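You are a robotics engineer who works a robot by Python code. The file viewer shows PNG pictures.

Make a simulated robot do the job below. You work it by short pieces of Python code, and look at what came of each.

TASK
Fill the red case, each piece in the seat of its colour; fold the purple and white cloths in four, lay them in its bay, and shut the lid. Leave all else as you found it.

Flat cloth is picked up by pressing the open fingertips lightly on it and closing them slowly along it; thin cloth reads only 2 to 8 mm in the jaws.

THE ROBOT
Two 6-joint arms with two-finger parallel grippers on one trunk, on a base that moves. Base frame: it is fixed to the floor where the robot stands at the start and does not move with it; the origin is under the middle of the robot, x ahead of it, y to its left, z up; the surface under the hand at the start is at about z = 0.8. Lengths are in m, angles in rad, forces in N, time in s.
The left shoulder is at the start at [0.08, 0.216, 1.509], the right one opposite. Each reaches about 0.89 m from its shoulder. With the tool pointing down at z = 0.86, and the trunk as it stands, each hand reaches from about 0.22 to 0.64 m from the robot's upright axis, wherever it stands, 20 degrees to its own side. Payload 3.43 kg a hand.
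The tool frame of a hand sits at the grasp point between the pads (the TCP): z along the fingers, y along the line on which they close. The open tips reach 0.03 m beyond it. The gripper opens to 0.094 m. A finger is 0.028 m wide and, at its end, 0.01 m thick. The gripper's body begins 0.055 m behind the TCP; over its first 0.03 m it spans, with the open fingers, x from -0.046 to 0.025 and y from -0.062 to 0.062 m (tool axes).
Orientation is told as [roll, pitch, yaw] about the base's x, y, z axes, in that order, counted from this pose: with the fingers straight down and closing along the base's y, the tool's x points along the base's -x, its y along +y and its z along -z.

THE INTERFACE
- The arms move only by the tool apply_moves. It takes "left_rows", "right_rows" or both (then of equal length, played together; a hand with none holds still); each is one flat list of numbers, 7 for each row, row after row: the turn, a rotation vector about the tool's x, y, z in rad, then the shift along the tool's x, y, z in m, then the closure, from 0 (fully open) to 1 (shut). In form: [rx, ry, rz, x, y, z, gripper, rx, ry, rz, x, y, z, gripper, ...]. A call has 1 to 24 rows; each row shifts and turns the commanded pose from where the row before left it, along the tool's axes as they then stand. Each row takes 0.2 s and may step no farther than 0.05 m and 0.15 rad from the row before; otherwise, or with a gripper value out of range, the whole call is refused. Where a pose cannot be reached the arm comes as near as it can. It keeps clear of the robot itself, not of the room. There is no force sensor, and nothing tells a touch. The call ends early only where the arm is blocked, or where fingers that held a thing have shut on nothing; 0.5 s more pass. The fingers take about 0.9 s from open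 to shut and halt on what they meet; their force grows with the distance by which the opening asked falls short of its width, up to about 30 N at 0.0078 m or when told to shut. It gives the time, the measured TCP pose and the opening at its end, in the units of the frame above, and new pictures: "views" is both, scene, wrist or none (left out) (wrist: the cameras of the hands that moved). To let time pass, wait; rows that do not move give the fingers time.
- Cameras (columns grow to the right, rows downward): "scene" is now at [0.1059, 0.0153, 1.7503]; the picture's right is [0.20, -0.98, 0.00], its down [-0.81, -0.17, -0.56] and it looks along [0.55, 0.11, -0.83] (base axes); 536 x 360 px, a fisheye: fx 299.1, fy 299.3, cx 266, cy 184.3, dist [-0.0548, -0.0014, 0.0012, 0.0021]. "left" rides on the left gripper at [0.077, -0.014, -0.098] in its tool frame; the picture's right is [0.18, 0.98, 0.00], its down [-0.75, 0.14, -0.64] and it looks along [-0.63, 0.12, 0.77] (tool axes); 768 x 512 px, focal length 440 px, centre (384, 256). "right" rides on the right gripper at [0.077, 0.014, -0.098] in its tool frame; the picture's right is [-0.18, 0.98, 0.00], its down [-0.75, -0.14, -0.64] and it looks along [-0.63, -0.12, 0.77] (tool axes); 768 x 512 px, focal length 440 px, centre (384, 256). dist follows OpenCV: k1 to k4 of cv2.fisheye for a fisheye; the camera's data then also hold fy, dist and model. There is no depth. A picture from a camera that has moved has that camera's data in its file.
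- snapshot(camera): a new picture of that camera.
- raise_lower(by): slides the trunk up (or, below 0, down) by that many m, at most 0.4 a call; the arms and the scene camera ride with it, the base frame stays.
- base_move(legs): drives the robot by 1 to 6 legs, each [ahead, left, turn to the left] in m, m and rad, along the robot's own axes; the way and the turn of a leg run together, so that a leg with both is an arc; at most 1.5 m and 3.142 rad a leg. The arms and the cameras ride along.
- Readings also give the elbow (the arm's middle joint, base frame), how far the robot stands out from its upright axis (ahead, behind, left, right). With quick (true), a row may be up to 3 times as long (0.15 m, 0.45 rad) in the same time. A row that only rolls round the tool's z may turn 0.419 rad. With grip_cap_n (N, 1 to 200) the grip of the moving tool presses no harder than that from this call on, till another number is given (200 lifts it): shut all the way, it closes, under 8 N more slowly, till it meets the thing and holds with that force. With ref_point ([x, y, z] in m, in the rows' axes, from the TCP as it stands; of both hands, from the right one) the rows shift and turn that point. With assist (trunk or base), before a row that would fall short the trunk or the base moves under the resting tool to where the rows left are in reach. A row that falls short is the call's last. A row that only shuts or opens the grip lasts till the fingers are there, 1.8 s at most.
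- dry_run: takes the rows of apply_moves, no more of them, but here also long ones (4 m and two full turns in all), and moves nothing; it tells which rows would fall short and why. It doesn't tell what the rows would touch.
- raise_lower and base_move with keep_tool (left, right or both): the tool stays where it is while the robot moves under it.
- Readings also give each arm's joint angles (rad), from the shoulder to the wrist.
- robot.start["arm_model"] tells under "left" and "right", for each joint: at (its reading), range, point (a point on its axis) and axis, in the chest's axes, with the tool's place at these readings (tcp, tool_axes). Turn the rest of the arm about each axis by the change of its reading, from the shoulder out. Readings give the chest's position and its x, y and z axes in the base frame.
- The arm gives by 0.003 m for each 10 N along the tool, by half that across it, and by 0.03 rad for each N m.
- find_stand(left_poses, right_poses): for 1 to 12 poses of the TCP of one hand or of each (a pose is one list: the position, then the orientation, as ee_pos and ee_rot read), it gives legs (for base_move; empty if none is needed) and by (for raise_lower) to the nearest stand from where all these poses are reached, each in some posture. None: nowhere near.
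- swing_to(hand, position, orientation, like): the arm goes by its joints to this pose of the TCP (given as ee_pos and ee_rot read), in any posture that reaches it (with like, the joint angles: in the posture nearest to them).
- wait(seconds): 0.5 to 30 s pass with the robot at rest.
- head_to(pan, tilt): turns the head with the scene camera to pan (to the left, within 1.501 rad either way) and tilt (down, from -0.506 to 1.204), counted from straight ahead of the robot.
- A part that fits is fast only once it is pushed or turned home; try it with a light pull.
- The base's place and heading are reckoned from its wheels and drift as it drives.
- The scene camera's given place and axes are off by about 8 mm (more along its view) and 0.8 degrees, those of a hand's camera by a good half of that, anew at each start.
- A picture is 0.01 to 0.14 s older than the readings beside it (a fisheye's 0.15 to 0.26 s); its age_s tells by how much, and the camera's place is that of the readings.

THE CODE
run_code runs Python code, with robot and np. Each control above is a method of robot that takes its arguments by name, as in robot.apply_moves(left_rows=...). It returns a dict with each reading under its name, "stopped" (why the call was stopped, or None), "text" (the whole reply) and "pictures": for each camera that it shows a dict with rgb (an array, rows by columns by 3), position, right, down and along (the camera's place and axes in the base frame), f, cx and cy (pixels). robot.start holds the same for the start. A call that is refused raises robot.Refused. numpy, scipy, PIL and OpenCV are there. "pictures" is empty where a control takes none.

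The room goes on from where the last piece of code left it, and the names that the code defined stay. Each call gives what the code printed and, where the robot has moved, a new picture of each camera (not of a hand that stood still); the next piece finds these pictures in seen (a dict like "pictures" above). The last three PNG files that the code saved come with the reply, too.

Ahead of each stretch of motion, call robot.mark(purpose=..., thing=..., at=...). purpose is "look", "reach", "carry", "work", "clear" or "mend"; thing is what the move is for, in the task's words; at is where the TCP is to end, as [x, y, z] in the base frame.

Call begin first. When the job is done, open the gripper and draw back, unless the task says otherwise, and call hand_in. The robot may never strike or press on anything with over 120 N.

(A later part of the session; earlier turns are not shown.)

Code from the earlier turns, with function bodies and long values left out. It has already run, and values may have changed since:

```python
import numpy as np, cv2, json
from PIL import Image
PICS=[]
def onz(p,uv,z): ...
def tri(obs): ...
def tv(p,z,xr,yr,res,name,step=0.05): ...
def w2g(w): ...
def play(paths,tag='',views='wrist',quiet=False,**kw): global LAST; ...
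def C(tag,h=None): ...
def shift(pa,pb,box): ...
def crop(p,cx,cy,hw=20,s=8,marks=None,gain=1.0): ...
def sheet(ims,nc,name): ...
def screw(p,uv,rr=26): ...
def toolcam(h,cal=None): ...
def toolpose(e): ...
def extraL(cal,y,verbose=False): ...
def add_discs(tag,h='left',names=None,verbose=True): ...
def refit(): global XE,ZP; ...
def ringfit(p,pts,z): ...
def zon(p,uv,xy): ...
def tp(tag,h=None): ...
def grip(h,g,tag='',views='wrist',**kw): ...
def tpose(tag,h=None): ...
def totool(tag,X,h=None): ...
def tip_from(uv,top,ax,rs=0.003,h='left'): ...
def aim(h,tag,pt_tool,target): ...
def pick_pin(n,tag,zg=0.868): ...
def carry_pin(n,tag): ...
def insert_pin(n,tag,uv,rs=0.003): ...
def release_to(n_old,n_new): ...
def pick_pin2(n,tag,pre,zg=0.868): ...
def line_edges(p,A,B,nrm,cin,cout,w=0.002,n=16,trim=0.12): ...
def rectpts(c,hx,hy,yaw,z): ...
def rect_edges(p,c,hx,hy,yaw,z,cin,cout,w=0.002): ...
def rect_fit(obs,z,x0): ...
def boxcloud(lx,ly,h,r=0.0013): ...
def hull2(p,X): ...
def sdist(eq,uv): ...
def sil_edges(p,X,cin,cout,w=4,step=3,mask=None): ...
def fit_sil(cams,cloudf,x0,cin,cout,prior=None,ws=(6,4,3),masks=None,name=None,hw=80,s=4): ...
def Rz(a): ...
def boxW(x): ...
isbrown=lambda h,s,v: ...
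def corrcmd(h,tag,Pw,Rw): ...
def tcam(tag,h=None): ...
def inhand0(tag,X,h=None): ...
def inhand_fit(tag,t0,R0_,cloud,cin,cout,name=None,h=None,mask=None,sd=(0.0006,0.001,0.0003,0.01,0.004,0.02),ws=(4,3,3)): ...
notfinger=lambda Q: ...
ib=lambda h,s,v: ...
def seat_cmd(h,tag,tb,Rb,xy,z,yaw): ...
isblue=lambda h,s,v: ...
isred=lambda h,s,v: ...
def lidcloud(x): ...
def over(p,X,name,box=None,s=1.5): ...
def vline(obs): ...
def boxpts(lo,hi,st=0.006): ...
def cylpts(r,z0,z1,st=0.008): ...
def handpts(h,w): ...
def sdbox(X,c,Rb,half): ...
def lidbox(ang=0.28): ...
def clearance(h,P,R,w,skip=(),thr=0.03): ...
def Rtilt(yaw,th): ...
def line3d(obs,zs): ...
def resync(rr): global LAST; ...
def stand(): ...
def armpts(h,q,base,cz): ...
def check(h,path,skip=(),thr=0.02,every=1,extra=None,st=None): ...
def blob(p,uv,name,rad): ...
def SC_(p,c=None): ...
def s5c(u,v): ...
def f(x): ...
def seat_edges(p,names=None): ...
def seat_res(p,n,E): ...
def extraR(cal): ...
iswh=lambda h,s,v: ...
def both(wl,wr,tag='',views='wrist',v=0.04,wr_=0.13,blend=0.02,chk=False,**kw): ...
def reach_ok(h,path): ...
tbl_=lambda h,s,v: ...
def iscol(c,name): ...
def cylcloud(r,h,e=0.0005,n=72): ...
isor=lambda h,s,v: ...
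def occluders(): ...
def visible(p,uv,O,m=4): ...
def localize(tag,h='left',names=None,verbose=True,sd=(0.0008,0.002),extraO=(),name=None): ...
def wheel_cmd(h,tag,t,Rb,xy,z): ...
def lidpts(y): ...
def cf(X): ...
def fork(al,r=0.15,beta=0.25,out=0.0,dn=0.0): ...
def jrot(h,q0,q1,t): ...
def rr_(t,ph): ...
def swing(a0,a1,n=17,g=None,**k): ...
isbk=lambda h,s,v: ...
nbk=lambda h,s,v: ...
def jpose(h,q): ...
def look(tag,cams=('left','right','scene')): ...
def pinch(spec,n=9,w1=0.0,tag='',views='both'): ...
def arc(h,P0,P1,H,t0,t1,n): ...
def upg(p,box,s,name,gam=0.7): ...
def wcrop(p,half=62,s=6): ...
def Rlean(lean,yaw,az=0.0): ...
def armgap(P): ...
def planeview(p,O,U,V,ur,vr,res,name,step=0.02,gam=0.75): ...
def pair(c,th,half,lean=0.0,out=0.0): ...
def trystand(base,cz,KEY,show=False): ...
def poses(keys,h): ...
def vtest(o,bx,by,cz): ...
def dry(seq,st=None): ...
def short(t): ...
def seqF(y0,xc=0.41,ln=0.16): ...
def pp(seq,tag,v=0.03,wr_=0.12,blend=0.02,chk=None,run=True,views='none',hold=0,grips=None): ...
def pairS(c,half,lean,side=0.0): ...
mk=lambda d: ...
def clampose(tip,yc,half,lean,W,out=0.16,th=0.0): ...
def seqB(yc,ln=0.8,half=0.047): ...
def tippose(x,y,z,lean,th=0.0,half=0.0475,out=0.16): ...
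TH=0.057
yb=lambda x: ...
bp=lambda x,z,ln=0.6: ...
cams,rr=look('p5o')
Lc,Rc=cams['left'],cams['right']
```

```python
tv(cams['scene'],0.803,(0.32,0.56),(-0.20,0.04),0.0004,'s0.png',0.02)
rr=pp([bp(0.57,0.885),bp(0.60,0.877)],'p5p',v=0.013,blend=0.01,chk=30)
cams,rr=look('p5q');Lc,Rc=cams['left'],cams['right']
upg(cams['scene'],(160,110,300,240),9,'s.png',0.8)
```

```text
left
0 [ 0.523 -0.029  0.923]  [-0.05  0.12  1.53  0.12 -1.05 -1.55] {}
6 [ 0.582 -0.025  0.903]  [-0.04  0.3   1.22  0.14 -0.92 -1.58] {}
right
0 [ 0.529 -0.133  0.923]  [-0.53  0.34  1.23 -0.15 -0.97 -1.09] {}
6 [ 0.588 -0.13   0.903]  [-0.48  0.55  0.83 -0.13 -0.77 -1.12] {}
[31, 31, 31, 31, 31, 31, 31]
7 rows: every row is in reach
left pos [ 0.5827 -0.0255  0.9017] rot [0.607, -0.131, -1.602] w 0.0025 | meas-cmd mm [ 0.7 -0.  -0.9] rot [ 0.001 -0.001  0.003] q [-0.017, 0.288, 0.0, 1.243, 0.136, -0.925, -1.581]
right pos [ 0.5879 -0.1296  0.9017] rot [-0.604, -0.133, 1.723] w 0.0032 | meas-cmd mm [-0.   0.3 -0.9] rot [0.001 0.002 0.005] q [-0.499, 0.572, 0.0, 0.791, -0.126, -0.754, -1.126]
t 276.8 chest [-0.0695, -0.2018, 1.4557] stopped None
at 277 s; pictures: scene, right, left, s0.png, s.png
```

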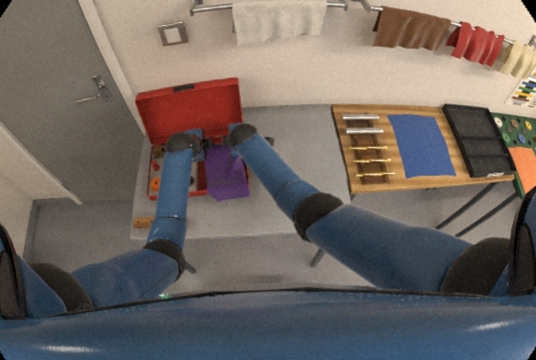

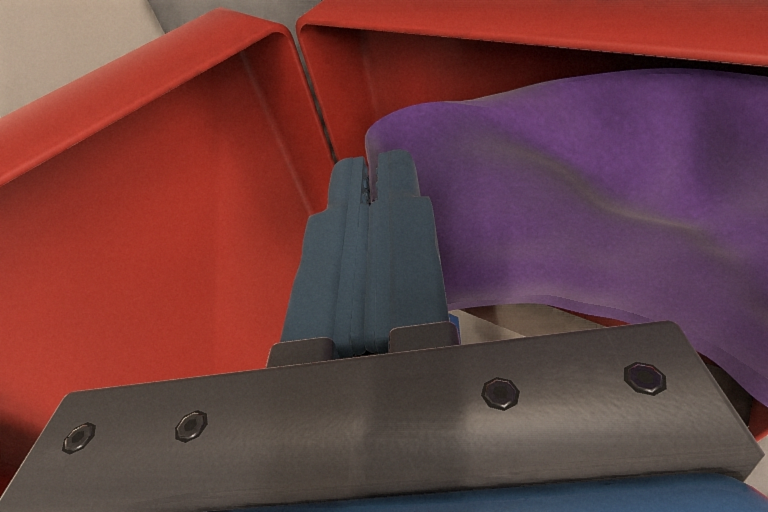

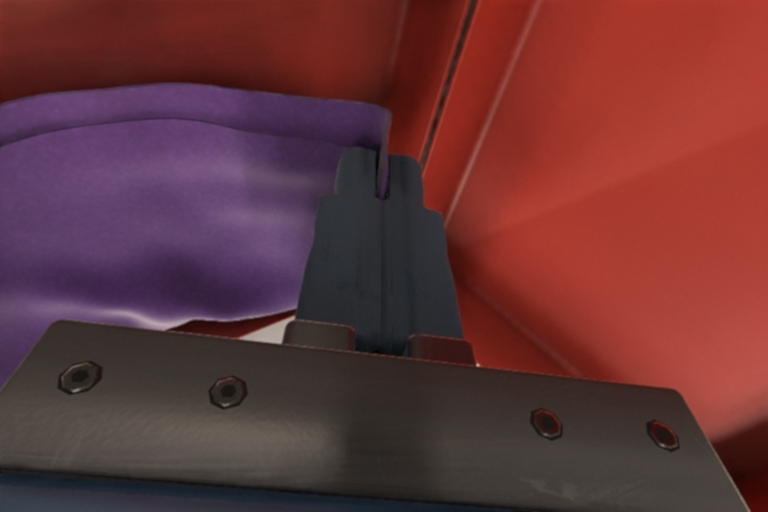

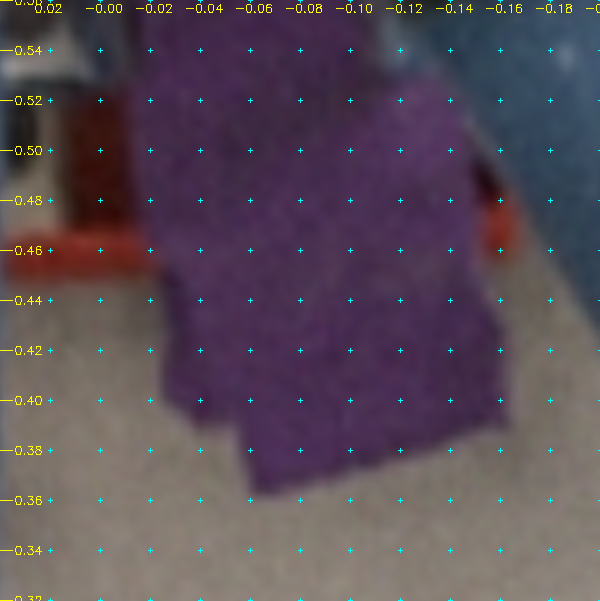

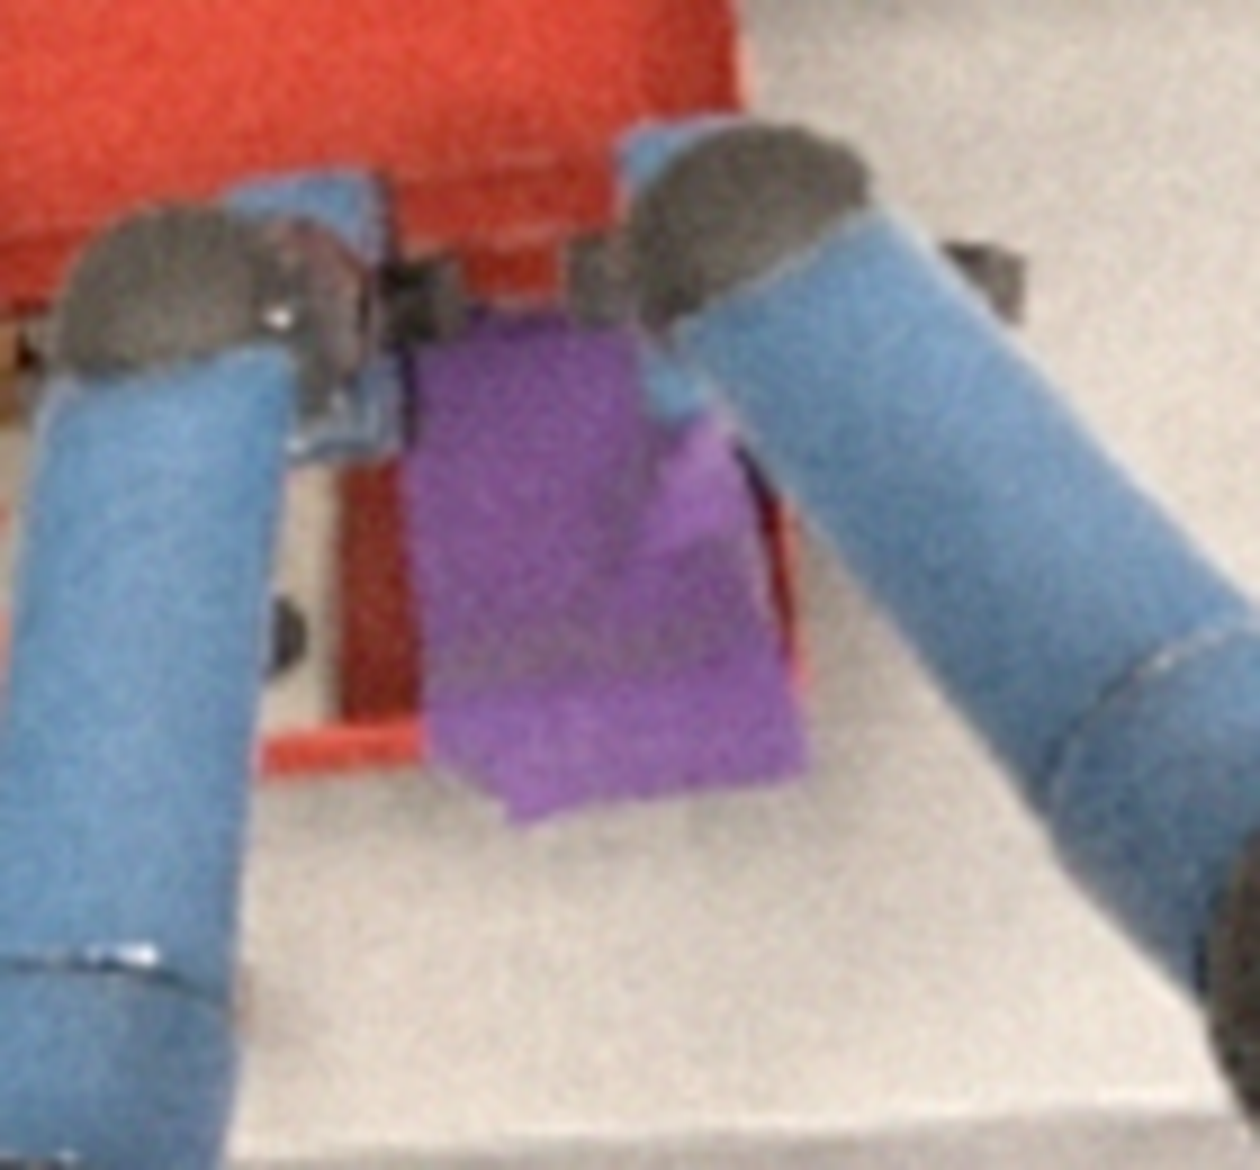

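```python
yb=lambda x:-0.0775+TH*(x-0.465)
rr=pp([bp(0.622,0.884),bp(0.632,0.905),bp(0.634,0.925)],'p5r',v=0.011,blend=0.01,chk=3)
cams,rr=look('p5s');Lc,Rc=cams['left'],cams['right']
upg(cams['scene'],(160,100,300,230),9,'s.png',0.8)
```

```text
left
0 [ 0.587 -0.024  0.904]  [-0.04  0.32  1.21  0.14 -0.92 -1.59] {}
3 [ 0.609 -0.017  0.92 ]  [-0.02  0.38  1.16  0.15 -0.94 -1.6 ] {}
6 [ 0.616 -0.017  0.947]  [-0.02  0.39  1.23  0.14 -1.02 -1.59] {}
7 [ 0.616 -0.017  0.951]  [-0.02  0.39  1.24  0.14 -1.03 -1.59] {}
right
0 [ 0.593 -0.128  0.904]  [-0.48  0.57  0.8  -0.13 -0.76 -1.12] {}
3 [ 0.615 -0.121  0.92 ]  [-0.47  0.66  0.69 -0.12 -0.74 -1.13] {}
6 [ 0.622 -0.121  0.947]  [-0.47  0.65  0.8  -0.11 -0.84 -1.15] {}
7 [ 0.622 -0.121  0.951]  [-0.47  0.65  0.81 -0.11 -0.85 -1.16] {}
[31, 31, 31, 31, 31, 31, 31, 31]
8 rows: every row is in reach
left pos [ 0.6163 -0.0165  0.949 ] rot [0.606, -0.131, -1.602] w 0.0025 | meas-cmd mm [ 0.3  0.  -1.6] rot [ 0.001 -0.     0.003] q [0.002, 0.379, 0.0, 1.258, 0.14, -1.031, -1.587]
right pos [ 0.6227 -0.1207  0.9494] rot [-0.604, -0.133, 1.723] w 0.0032 | meas-cmd mm [ 0.8  0.2 -1.2] rot [0.001 0.002 0.005] q [-0.485, 0.675, 0.0, 0.763, -0.105, -0.827, -1.159]
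t 279.2 chest [-0.0693, -0.2018, 1.4557] stopped None
at 279 s; pictures: scene, right, left, s.png
```

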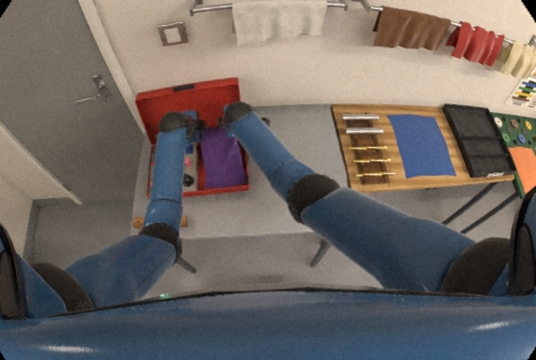

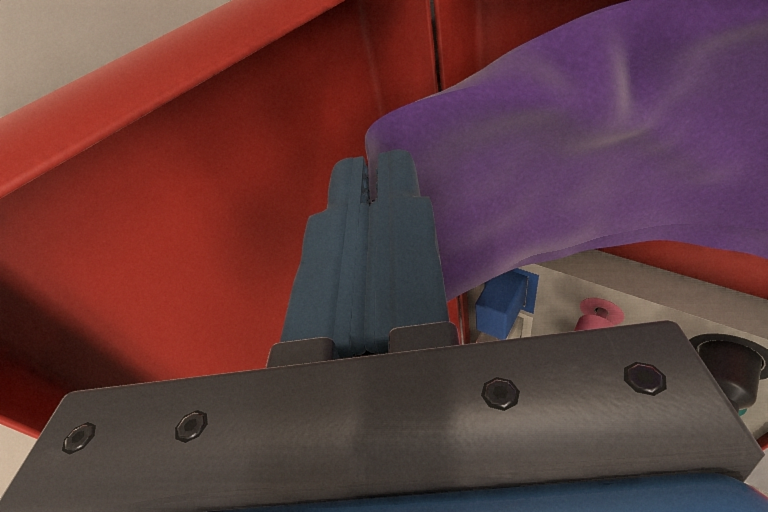

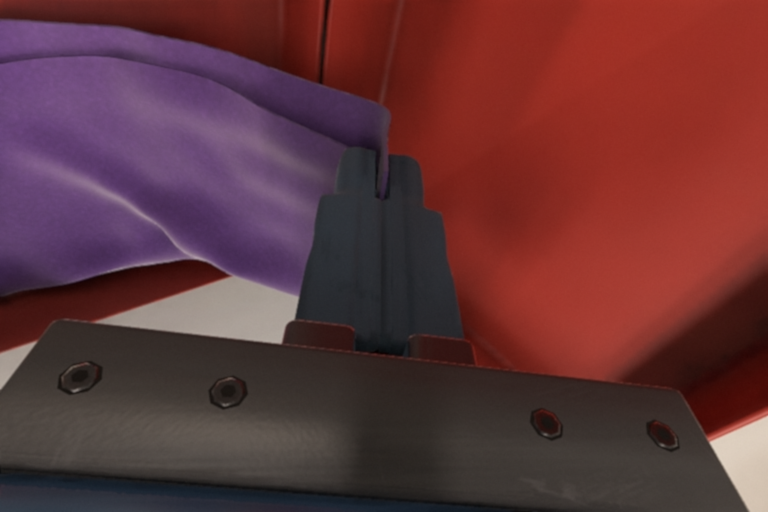

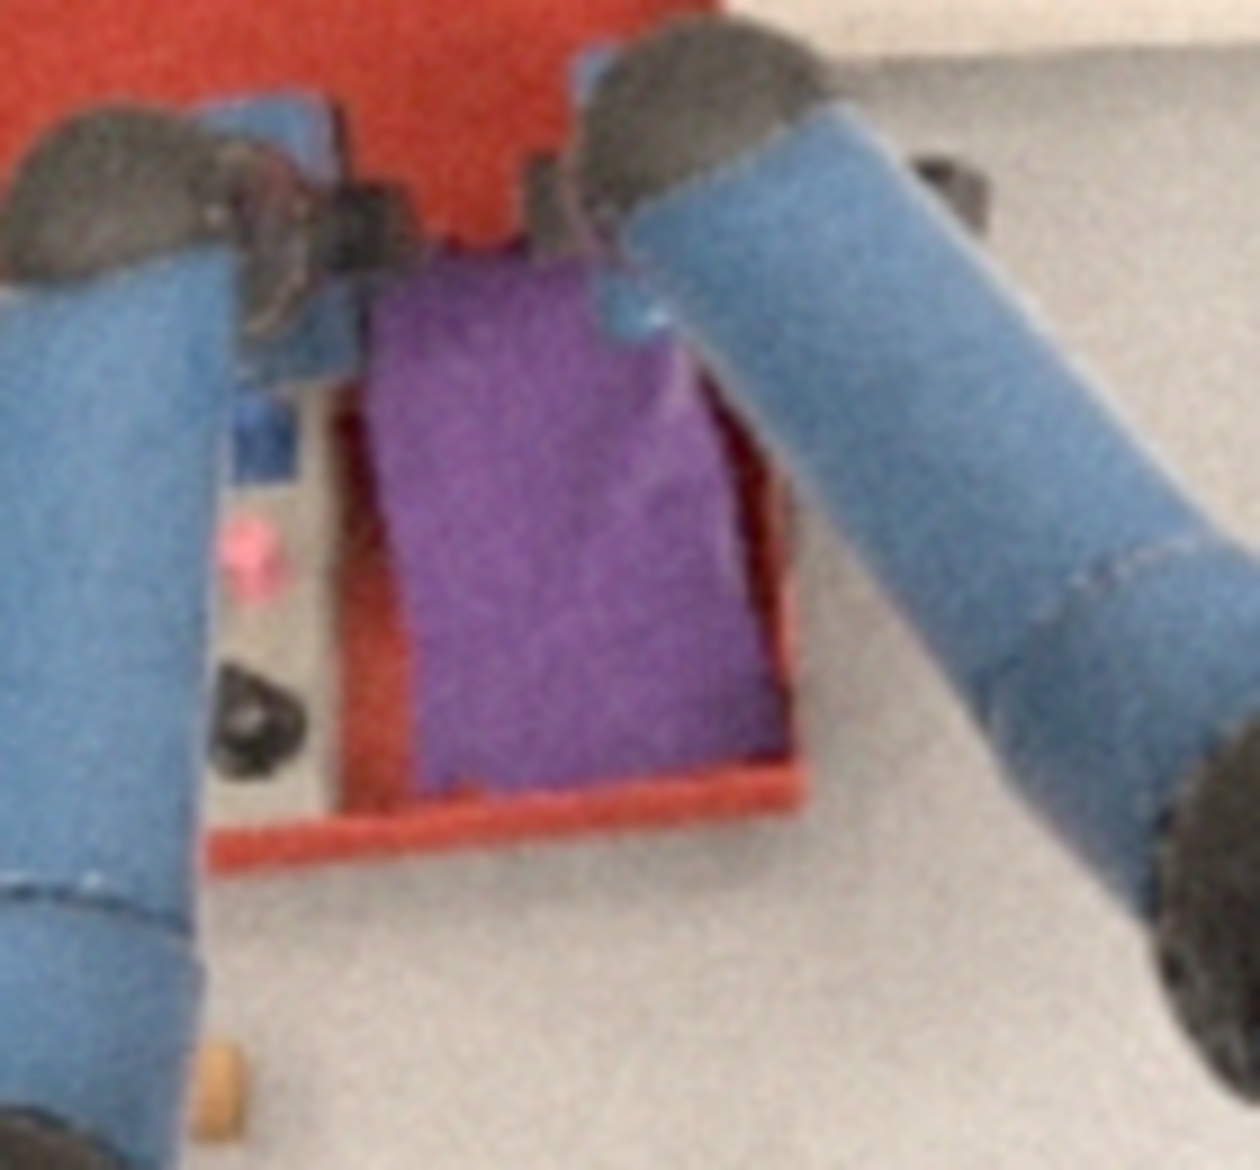

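```python
yb=lambda x:-0.081+TH*(x-0.465)
rr=pp([tippose(0.636,-0.068,0.94,0.6,TH),bp(0.618,0.915),bp(0.59,0.902),bp(0.56,0.89),bp(0.54,0.875)],'p5t',v=0.013,blend=0.006,chk=30)
cams,rr=look('p5u');Lc,Rc=cams['left'],cams['right']
upg(cams['scene'],(160,100,300,230),9,'s.png',0.8)
```

```text
left
0 [ 0.617 -0.017  0.957]  [-0.02  0.39  1.26  0.14 -1.05 -1.59] {}
11 [ 0.522 -0.025  0.901]  [-0.05  0.12  1.46  0.13 -0.98 -1.57] {}
right
0 [ 0.623 -0.121  0.957]  [-0.46  0.64  0.84 -0.11 -0.88 -1.16] {}
11 [ 0.528 -0.13   0.901]  [-0.54  0.35  1.15 -0.16 -0.89 -1.06] {}
[31, 31, 31, 31, 31, 31, 31, 31, 31, 31, 31, 31]
12 rows: every row is in reach
left pos [ 0.522  -0.0251  0.8997] rot [0.606, -0.131, -1.602] w 0.0025 | meas-cmd mm [ 0.   0.3 -0.9] rot [ 0.001 -0.     0.003] q [-0.021, 0.106, 0.0, 1.478, 0.129, -0.979, -1.567]
right pos [ 0.528  -0.1293  0.8995] rot [-0.606, -0.133, 1.723] w 0.0032 | meas-cmd mm [ 0.1  0.5 -1.1] rot [0.001 0.    0.004] q [-0.56, 0.368, 0.0, 1.115, -0.157, -0.883, -1.07]
t 282.0 chest [-0.0696, -0.2019, 1.4558] stopped None
at 282 s; pictures: scene, right, left, s.png
```

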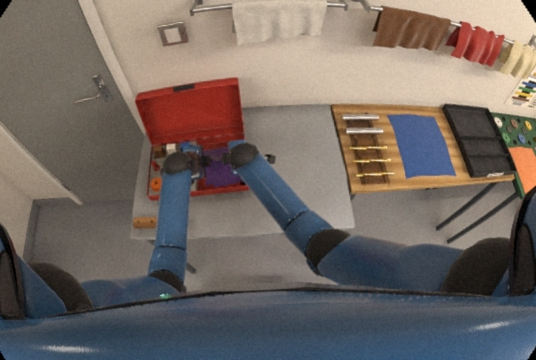

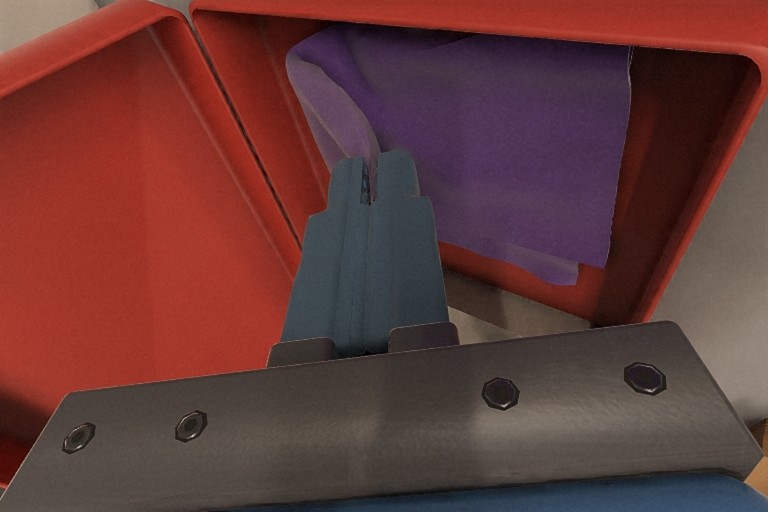

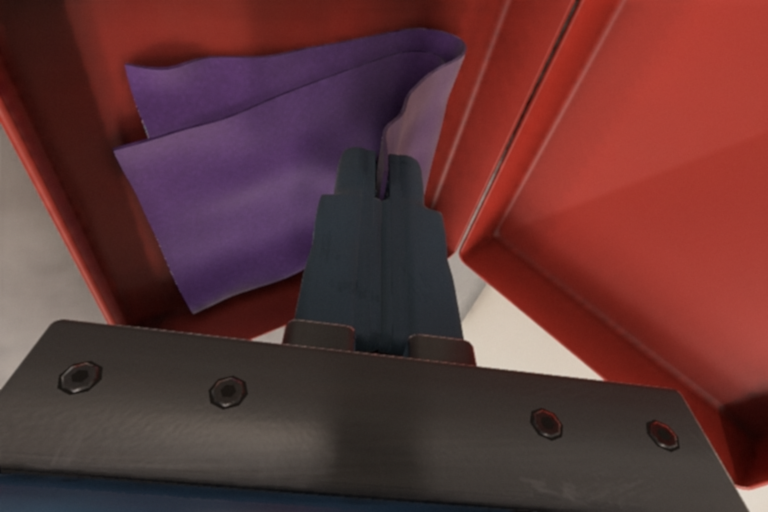

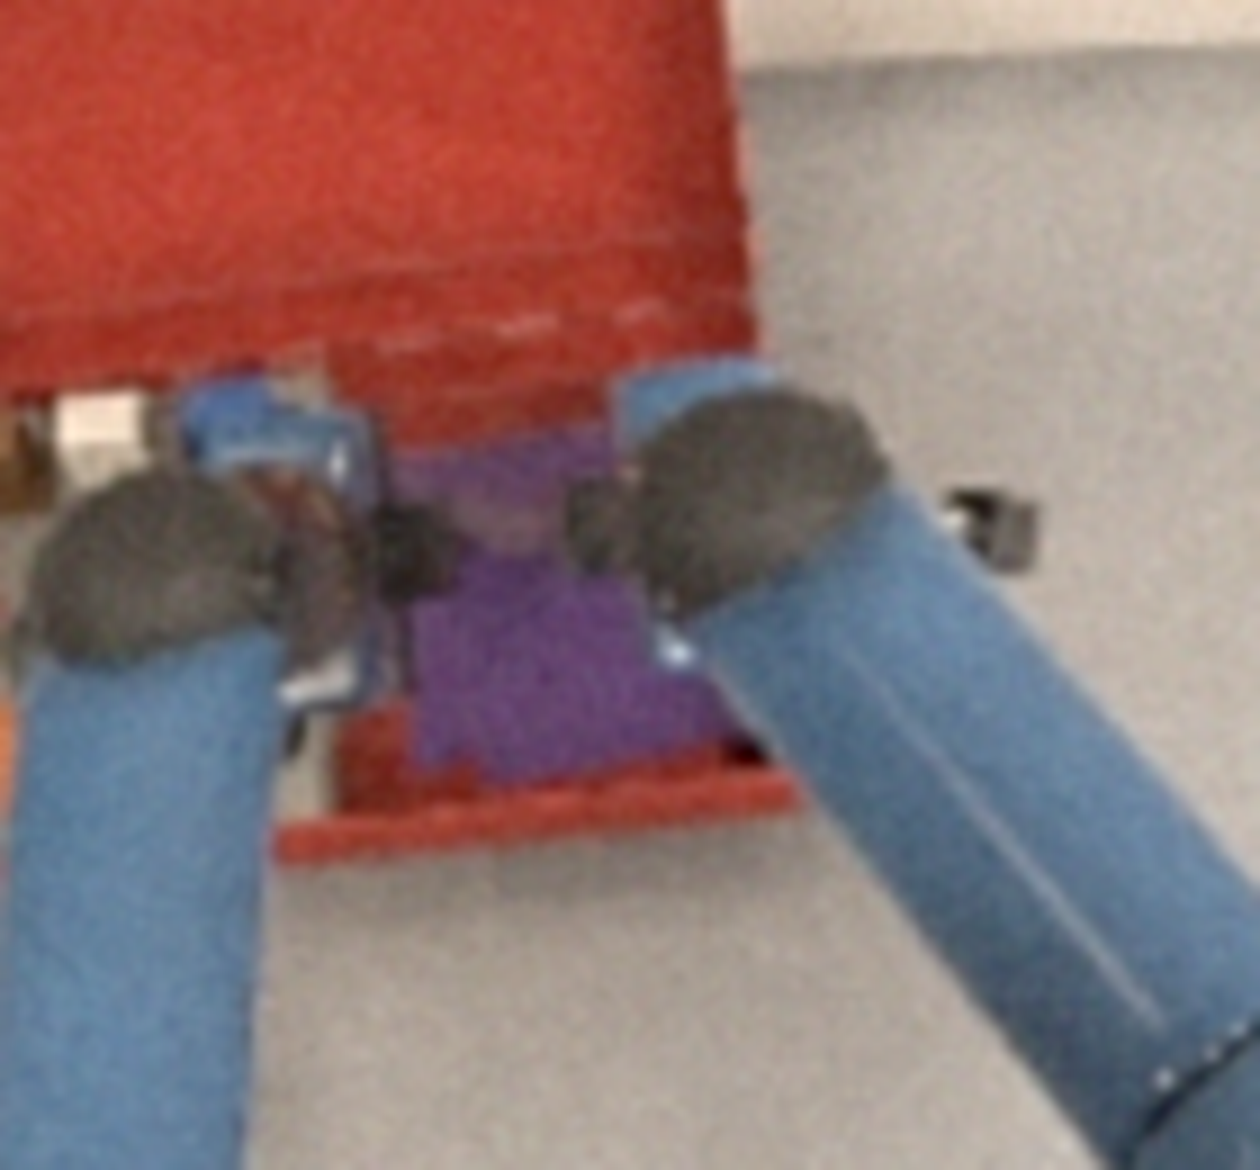

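```python
print('upper free',tri([(Rc,(606,267)),(Lc,(113,152))]),'under free',tri([(Rc,(575,284)),(Lc,(124,66))]))
print('crease corner',np.round(onz(Lc,(192,312),0.807),4),np.round(onz(Rc,(632,50),0.807),4))
print('fold L',np.round(onz(Lc,(463,42),0.82),4),'fold R',np.round(onz(Rc,(288,62),0.82),4))
tv(Lc,0.807,(0.44,0.66),(-0.18,0.04),0.00025,'l.png',0.02)
```

```text
upper free (array([ 0.4712, -0.0466,  0.8104]), array([0.0003, 0.0003])) under free (array([ 0.4814, -0.0184,  0.8049]), array([0., 0.]))
crease corner [ 0.4898 -0.1629  0.807 ] [ 0.4885 -0.1466  0.807 ]
fold L [ 0.6159 -0.0074  0.82  ] fold R [ 0.6311 -0.1255  0.82  ]
at 282 s; pictures: l.png
```

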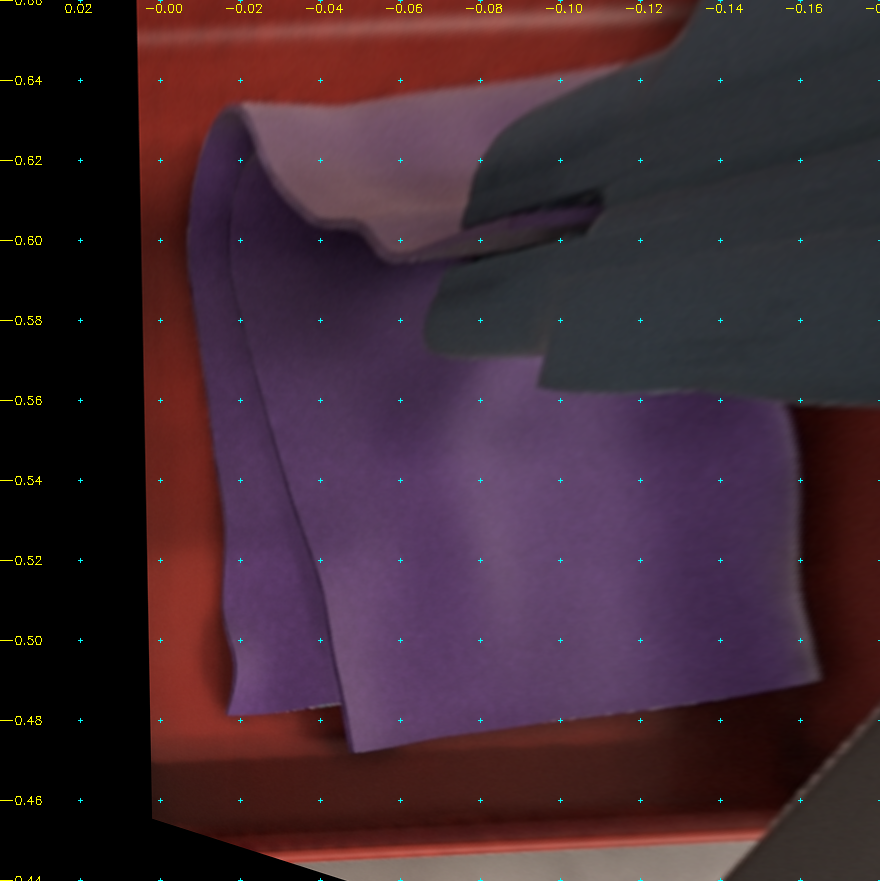

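```python
rr=pp([tippose(0.52,-0.083,0.856,0.63,0.075),tippose(0.507,-0.087,0.836,0.66,0.09),tippose(0.503,-0.088,0.823,0.67,0.095)],'p5v',v=0.011,blend=0.006)
cams,rr=look('p5w');Lc,Rc=cams['left'],cams['right']
```

```text
8 rows: every row is in reach
left pos [ 0.4813 -0.0377  0.846 ] rot [0.674, -0.122, -1.573] w 0.0025 | meas-cmd mm [ 0.  -0.1 -1.5] rot [0.003 0.002 0.002] q [-0.08, -0.005, 0.0, 1.414, 0.059, -0.728, -1.471]
right pos [ 0.4914 -0.1414  0.8466] rot [-0.67, -0.124, 1.765] w 0.0032 | meas-cmd mm [ 0.2  0.2 -0.9] rot [-0.002  0.006  0.   ] q [-0.581, 0.264, 0.0, 1.073, -0.222, -0.681, -1.026]
t 284.1 chest [-0.0697, -0.2018, 1.4558] stopped None
at 284 s; pictures: scene, right, left
```

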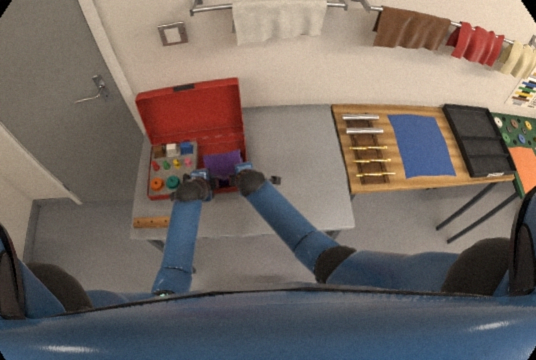

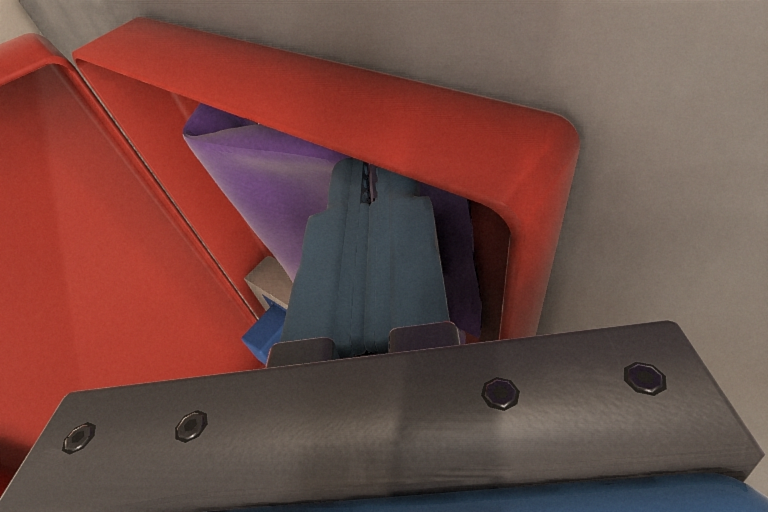

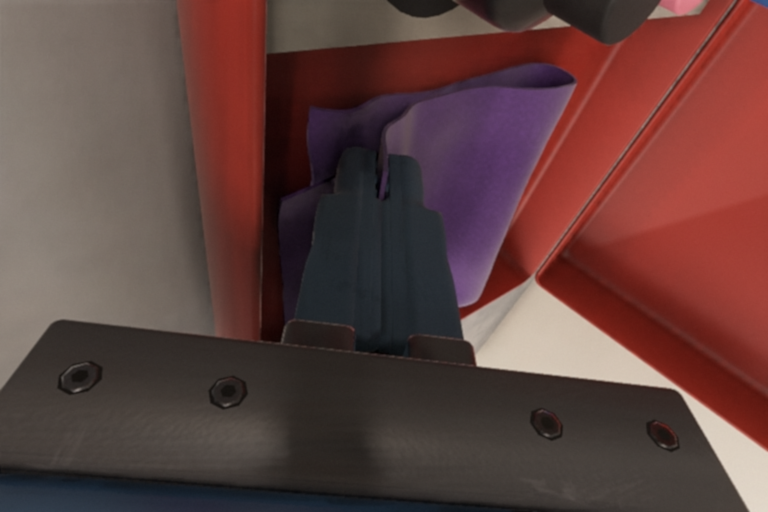

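```python
def opened(o,W,d=(0,0,0)):
    r={}
    for h in o:
        P,R=o[h][:2];n=R[:,1]*np.sign(R[2,1]);r[h]=(P+n*(W-0.004)/2+np.array(d),R,w2g(W))
    return r
o=tippose(0.503,-0.088,0.823,0.67,0.095)
ax=Rz(0.095)@np.array([-np.sin(0.67),0,np.cos(0.67)])
robot.mark(purpose='clear',thing='purple cloth',at=[0.44,-0.04,0.93])
seq=[opened(o,0.014),opened(o,0.024),opened(o,0.026,0.004*ax),opened(o,0.026,0.013*ax),opened(o,0.026,0.025*ax),opened(o,0.026,0.042*ax),opened(o,0.026,0.065*ax+[0,0,0.005]),opened(o,0.026,0.085*ax+[0,0,0.012]),opened(o,0.026,0.093*ax+[0,0,0.015])]
P={h:[s[h] for s in seq] for h in o}
P={h:[(p[0]+([0,0.0004*i,0] if h=='left' else [0,0.0003*i,0]),p[1],p[2]) for i,p in enumerate(P[h])] for h in P}
rr=play(P,'p5x','none')
cams,rr=look('p5y');Lc,Rc=cams['left'],cams['right']
tv(cams['scene'],0.815,(0.42,0.70),(-0.20,0.08),0.0003,'s.png',0.02)
```

```text
left pos [ 0.4324 -0.0392  0.9413] rot [0.674, -0.12, -1.574] w 0.0266 | meas-cmd mm [ 0.  -0.2 -0.9] rot [0.005 0.002 0.001] q [-0.099, -0.173, 0.0, 1.885, 0.031, -1.03, -1.428]
right pos [ 0.4418 -0.1437  0.9406] rot [-0.679, -0.122, 1.766] w 0.0263 | meas-cmd mm [-0.5  0.2 -1.6] rot [-0.003 -0.003 -0.   ] q [-0.648, 0.086, 0.0, 1.606, -0.215, -1.035, -1.038]
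t 286.2 chest [-0.0698, -0.2019, 1.4557] stopped None
at 286 s; pictures: scene, right, left, s.png
```

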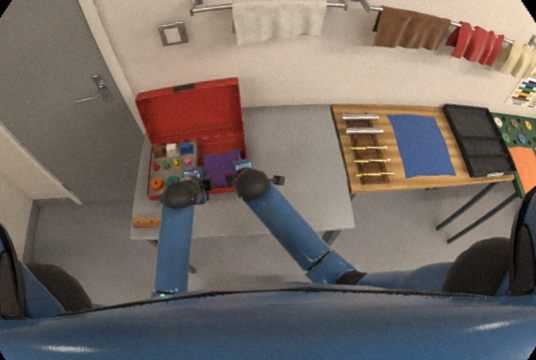

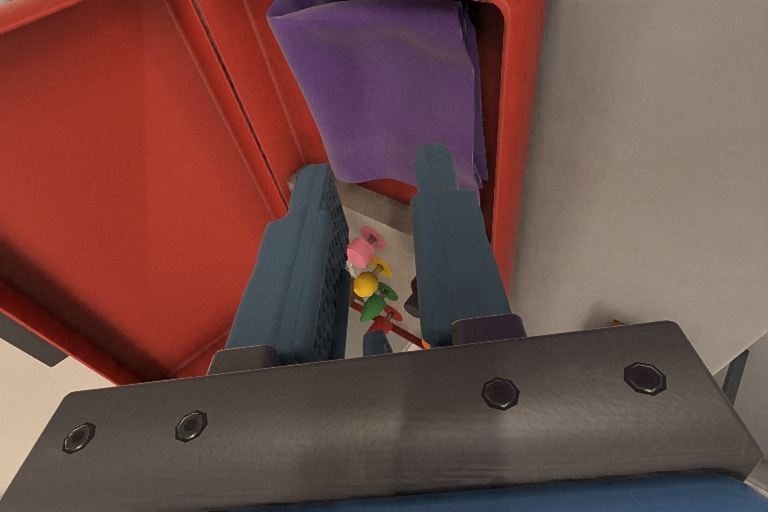

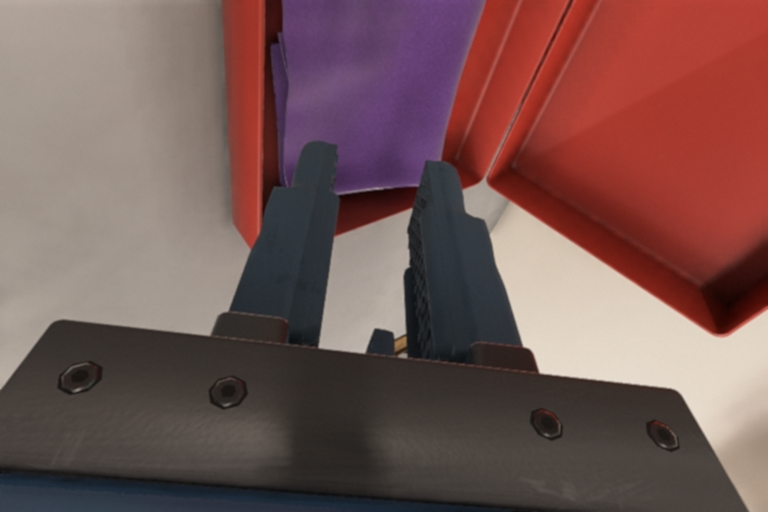

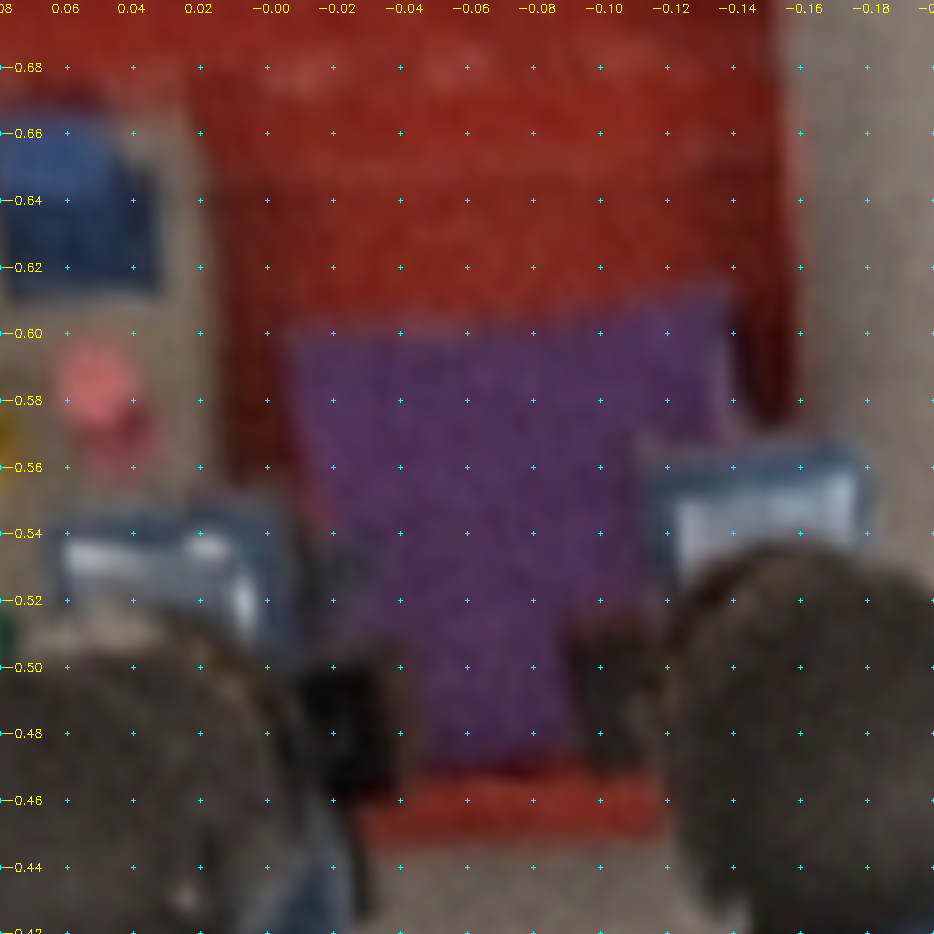

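```python
upg(Rc,(240,0,540,220),4,'r.png',0.75)
print('fold corner R',tri([(Rc,(267,14)),(C('p5w','right'),(182,131))]))
ims=[]
for t in ['p5h','p5j']:
    for h,box in [('left',(640,290,768,512)),('right',(0,270,128,492))]:
        p=C(t,h);x0,y0,x1,y1=box;ims.append(np.array(Image.fromarray(p['rgb'][y0:y1,x0:x1]).resize((448,777),Image.LANCZOS)))
Image.fromarray(np.hstack(ims)).save('w.png')
S=[p for c,t,p in PICS if c=='scene' and t.startswith('p5') and t!='p5a']
pm=dict(S[-1]);pm['rgb']=np.mean([x['rgb'] for x in S],0).astype(np.uint8);SW2=SC_(pm)
upg(SW2,(180,0,360,70),10,'s.png',1.0)
```

```text
fold corner R (array([ 0.5989, -0.136 ,  0.8363]), array([0.0006, 0.0006]))
at 286 s; pictures: r.png, w.png, s.png
```

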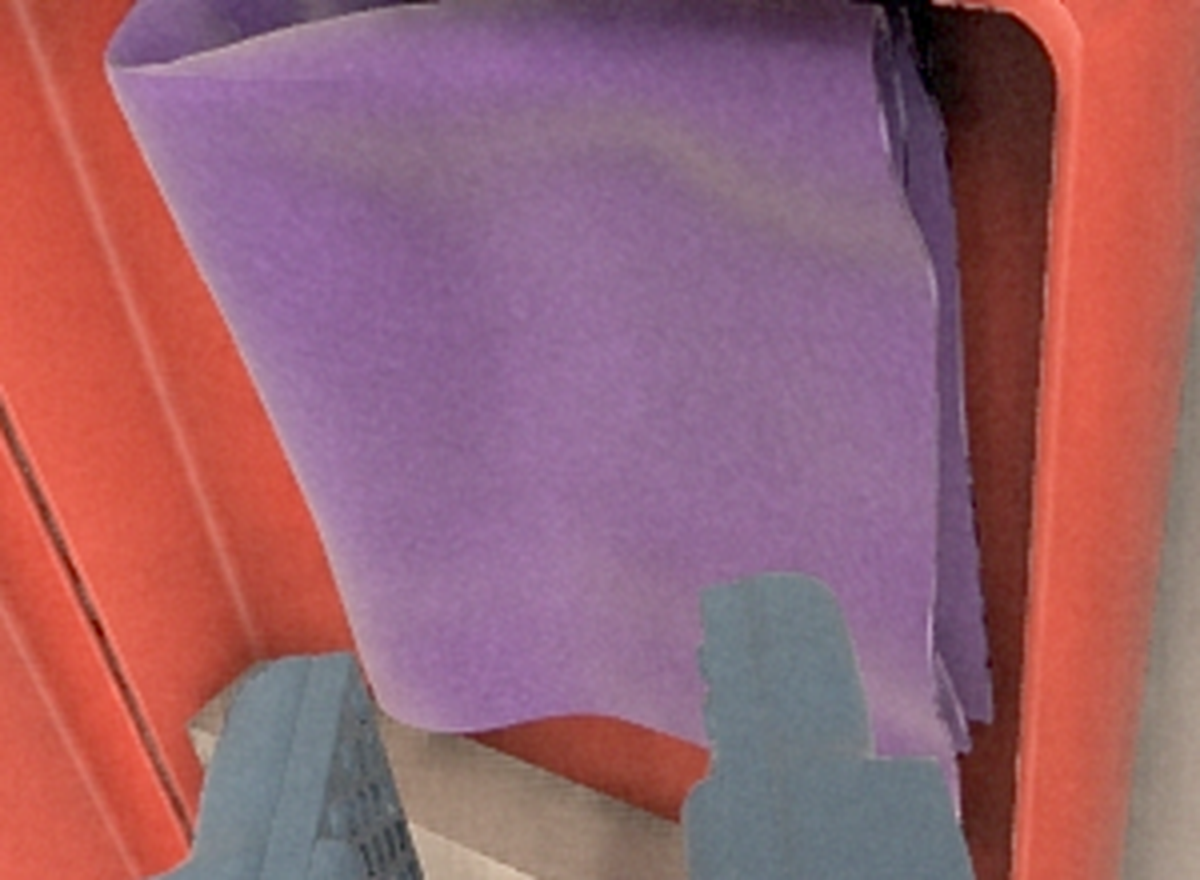

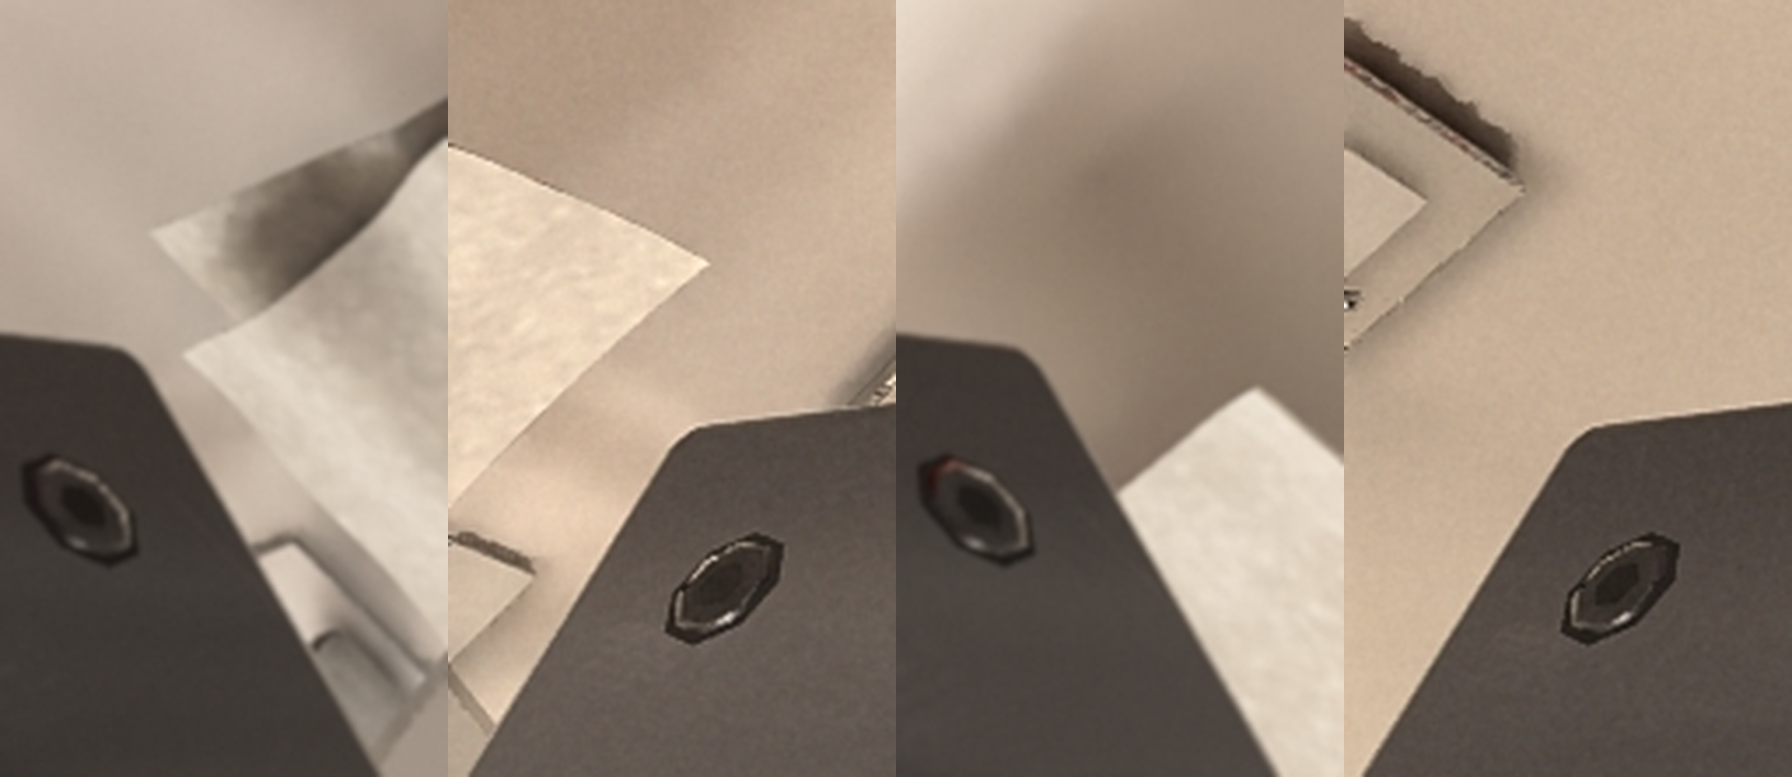

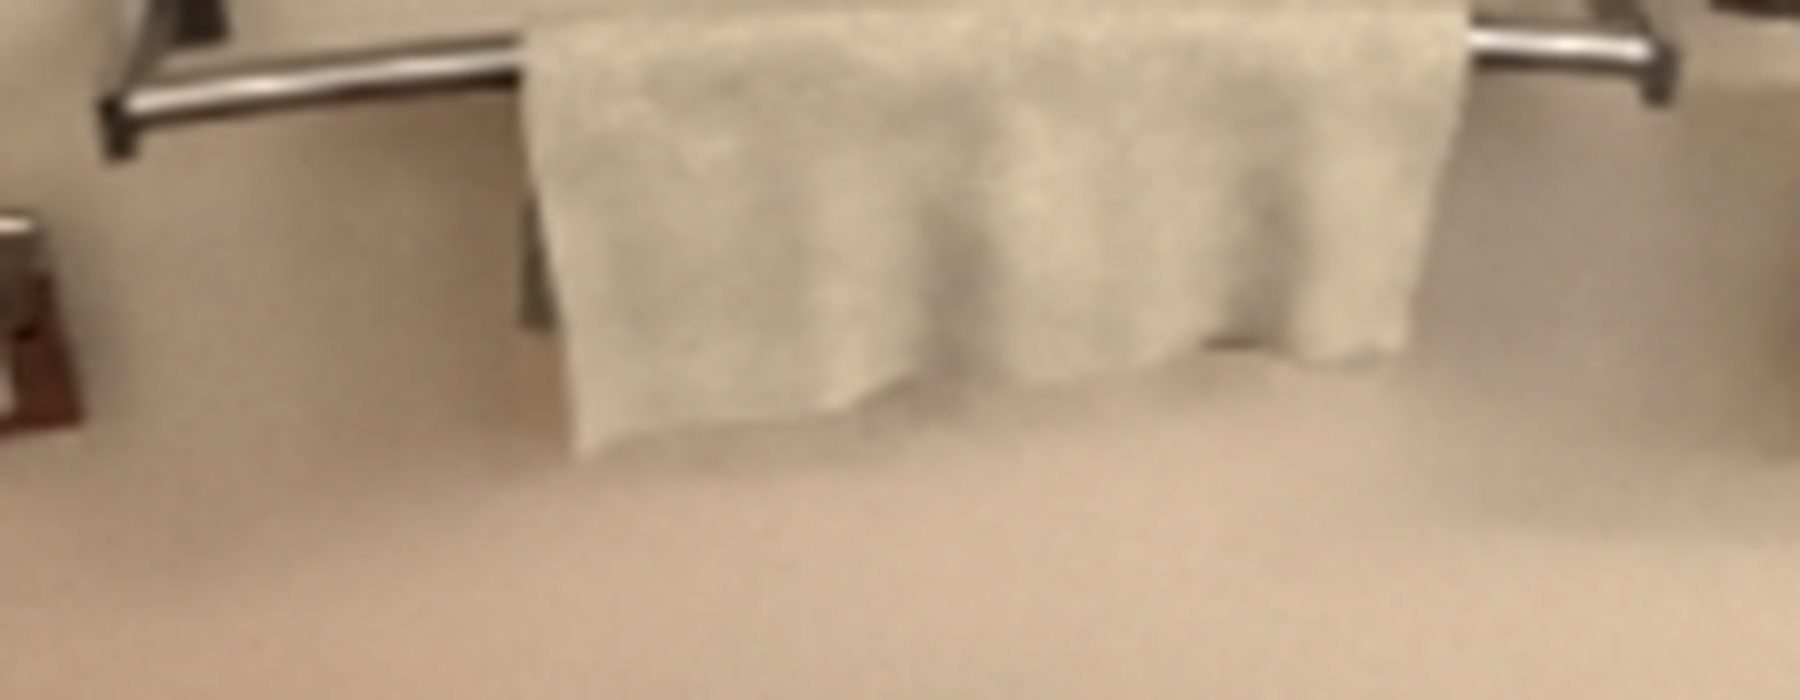

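```python
robot.mark(purpose='work',thing='fold of the purple cloth',at=[0.585,-0.027,0.843])
seq=[tippose(0.55,-0.08,0.885,0.62,0.085),tippose(0.60,-0.076,0.862,0.58,0.085),tippose(0.607,-0.076,0.835,0.58,0.085),tippose(0.607,-0.076,0.8185,0.58,0.085)]
rr=pp(seq,'p6a',v=0.018,blend=0.008,grips=[w2g(0.004),None,None,None],hold=2,chk=4)
cams,rr=look('p6b');Lc,Rc=cams['left'],cams['right']
```

```text
left
0 [ 0.441 -0.038  0.939]  [-0.11 -0.13  1.84  0.04 -1.03 -1.44] {}
4 [ 0.508 -0.031  0.918]  [-0.07  0.06  1.58  0.08 -0.99 -1.49] {}
8 [ 0.572 -0.026  0.892]  [-0.05  0.28  1.22  0.12 -0.91 -1.54] {'finger/case': 19}
12 [ 0.588 -0.025  0.844]  [-0.05  0.39  0.91  0.14 -0.71 -1.58] {'finger/case': -20, 'finger/table': 11}
14 [ 0.588 -0.025  0.844]  [-0.05  0.39  0.91  0.14 -0.71 -1.58] {'finger/case': -20, 'finger/table': 11}
right
0 [ 0.451 -0.143  0.939]  [-0.61  0.1   1.59 -0.2  -1.03 -1.05] {}
4 [ 0.517 -0.136  0.918]  [-0.54  0.29  1.28 -0.15 -0.93 -1.11] {}
8 [ 0.581 -0.13   0.892]  [-0.48  0.54  0.81 -0.1  -0.75 -1.16] {'finger/case': 19}
11 [ 0.597 -0.129  0.85 ] ERR 0.007 [-0.46  0.78  0.22 -0.15 -0.41 -1.11] {'finger/case': -20, 'finger/table': 17}
12 [ 0.597 -0.129  0.844] ERR 0.011 [-0.46  0.78  0.22 -0.15 -0.4  -1.11] {'finger/case': -20, 'finger/table': 11}
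13 [ 0.597 -0.129  0.844] ERR 0.011 [-0.46  0.78  0.22 -0.15 -0.4  -1.11] {'finger/case': -20, 'finger/table': 11}
14 [ 0.597 -0.129  0.844] ERR 0.011 [-0.46  0.78  0.22 -0.15 -0.4  -1.11] {'finger/case': -20, 'finger/table': 11}
[32, 32, 32, 32, 31, 31, 31, 31, 31, 31, 31, 31, 31, 31, 31]
15 rows: right hand would fall short: row 11, 12, 13 (row 11: the arm is stretched; short by 0.004 m and 0.0 rad; the last pose is in reach with the trunk moved by -0.15 m
at 286 s; pictures: scene
```

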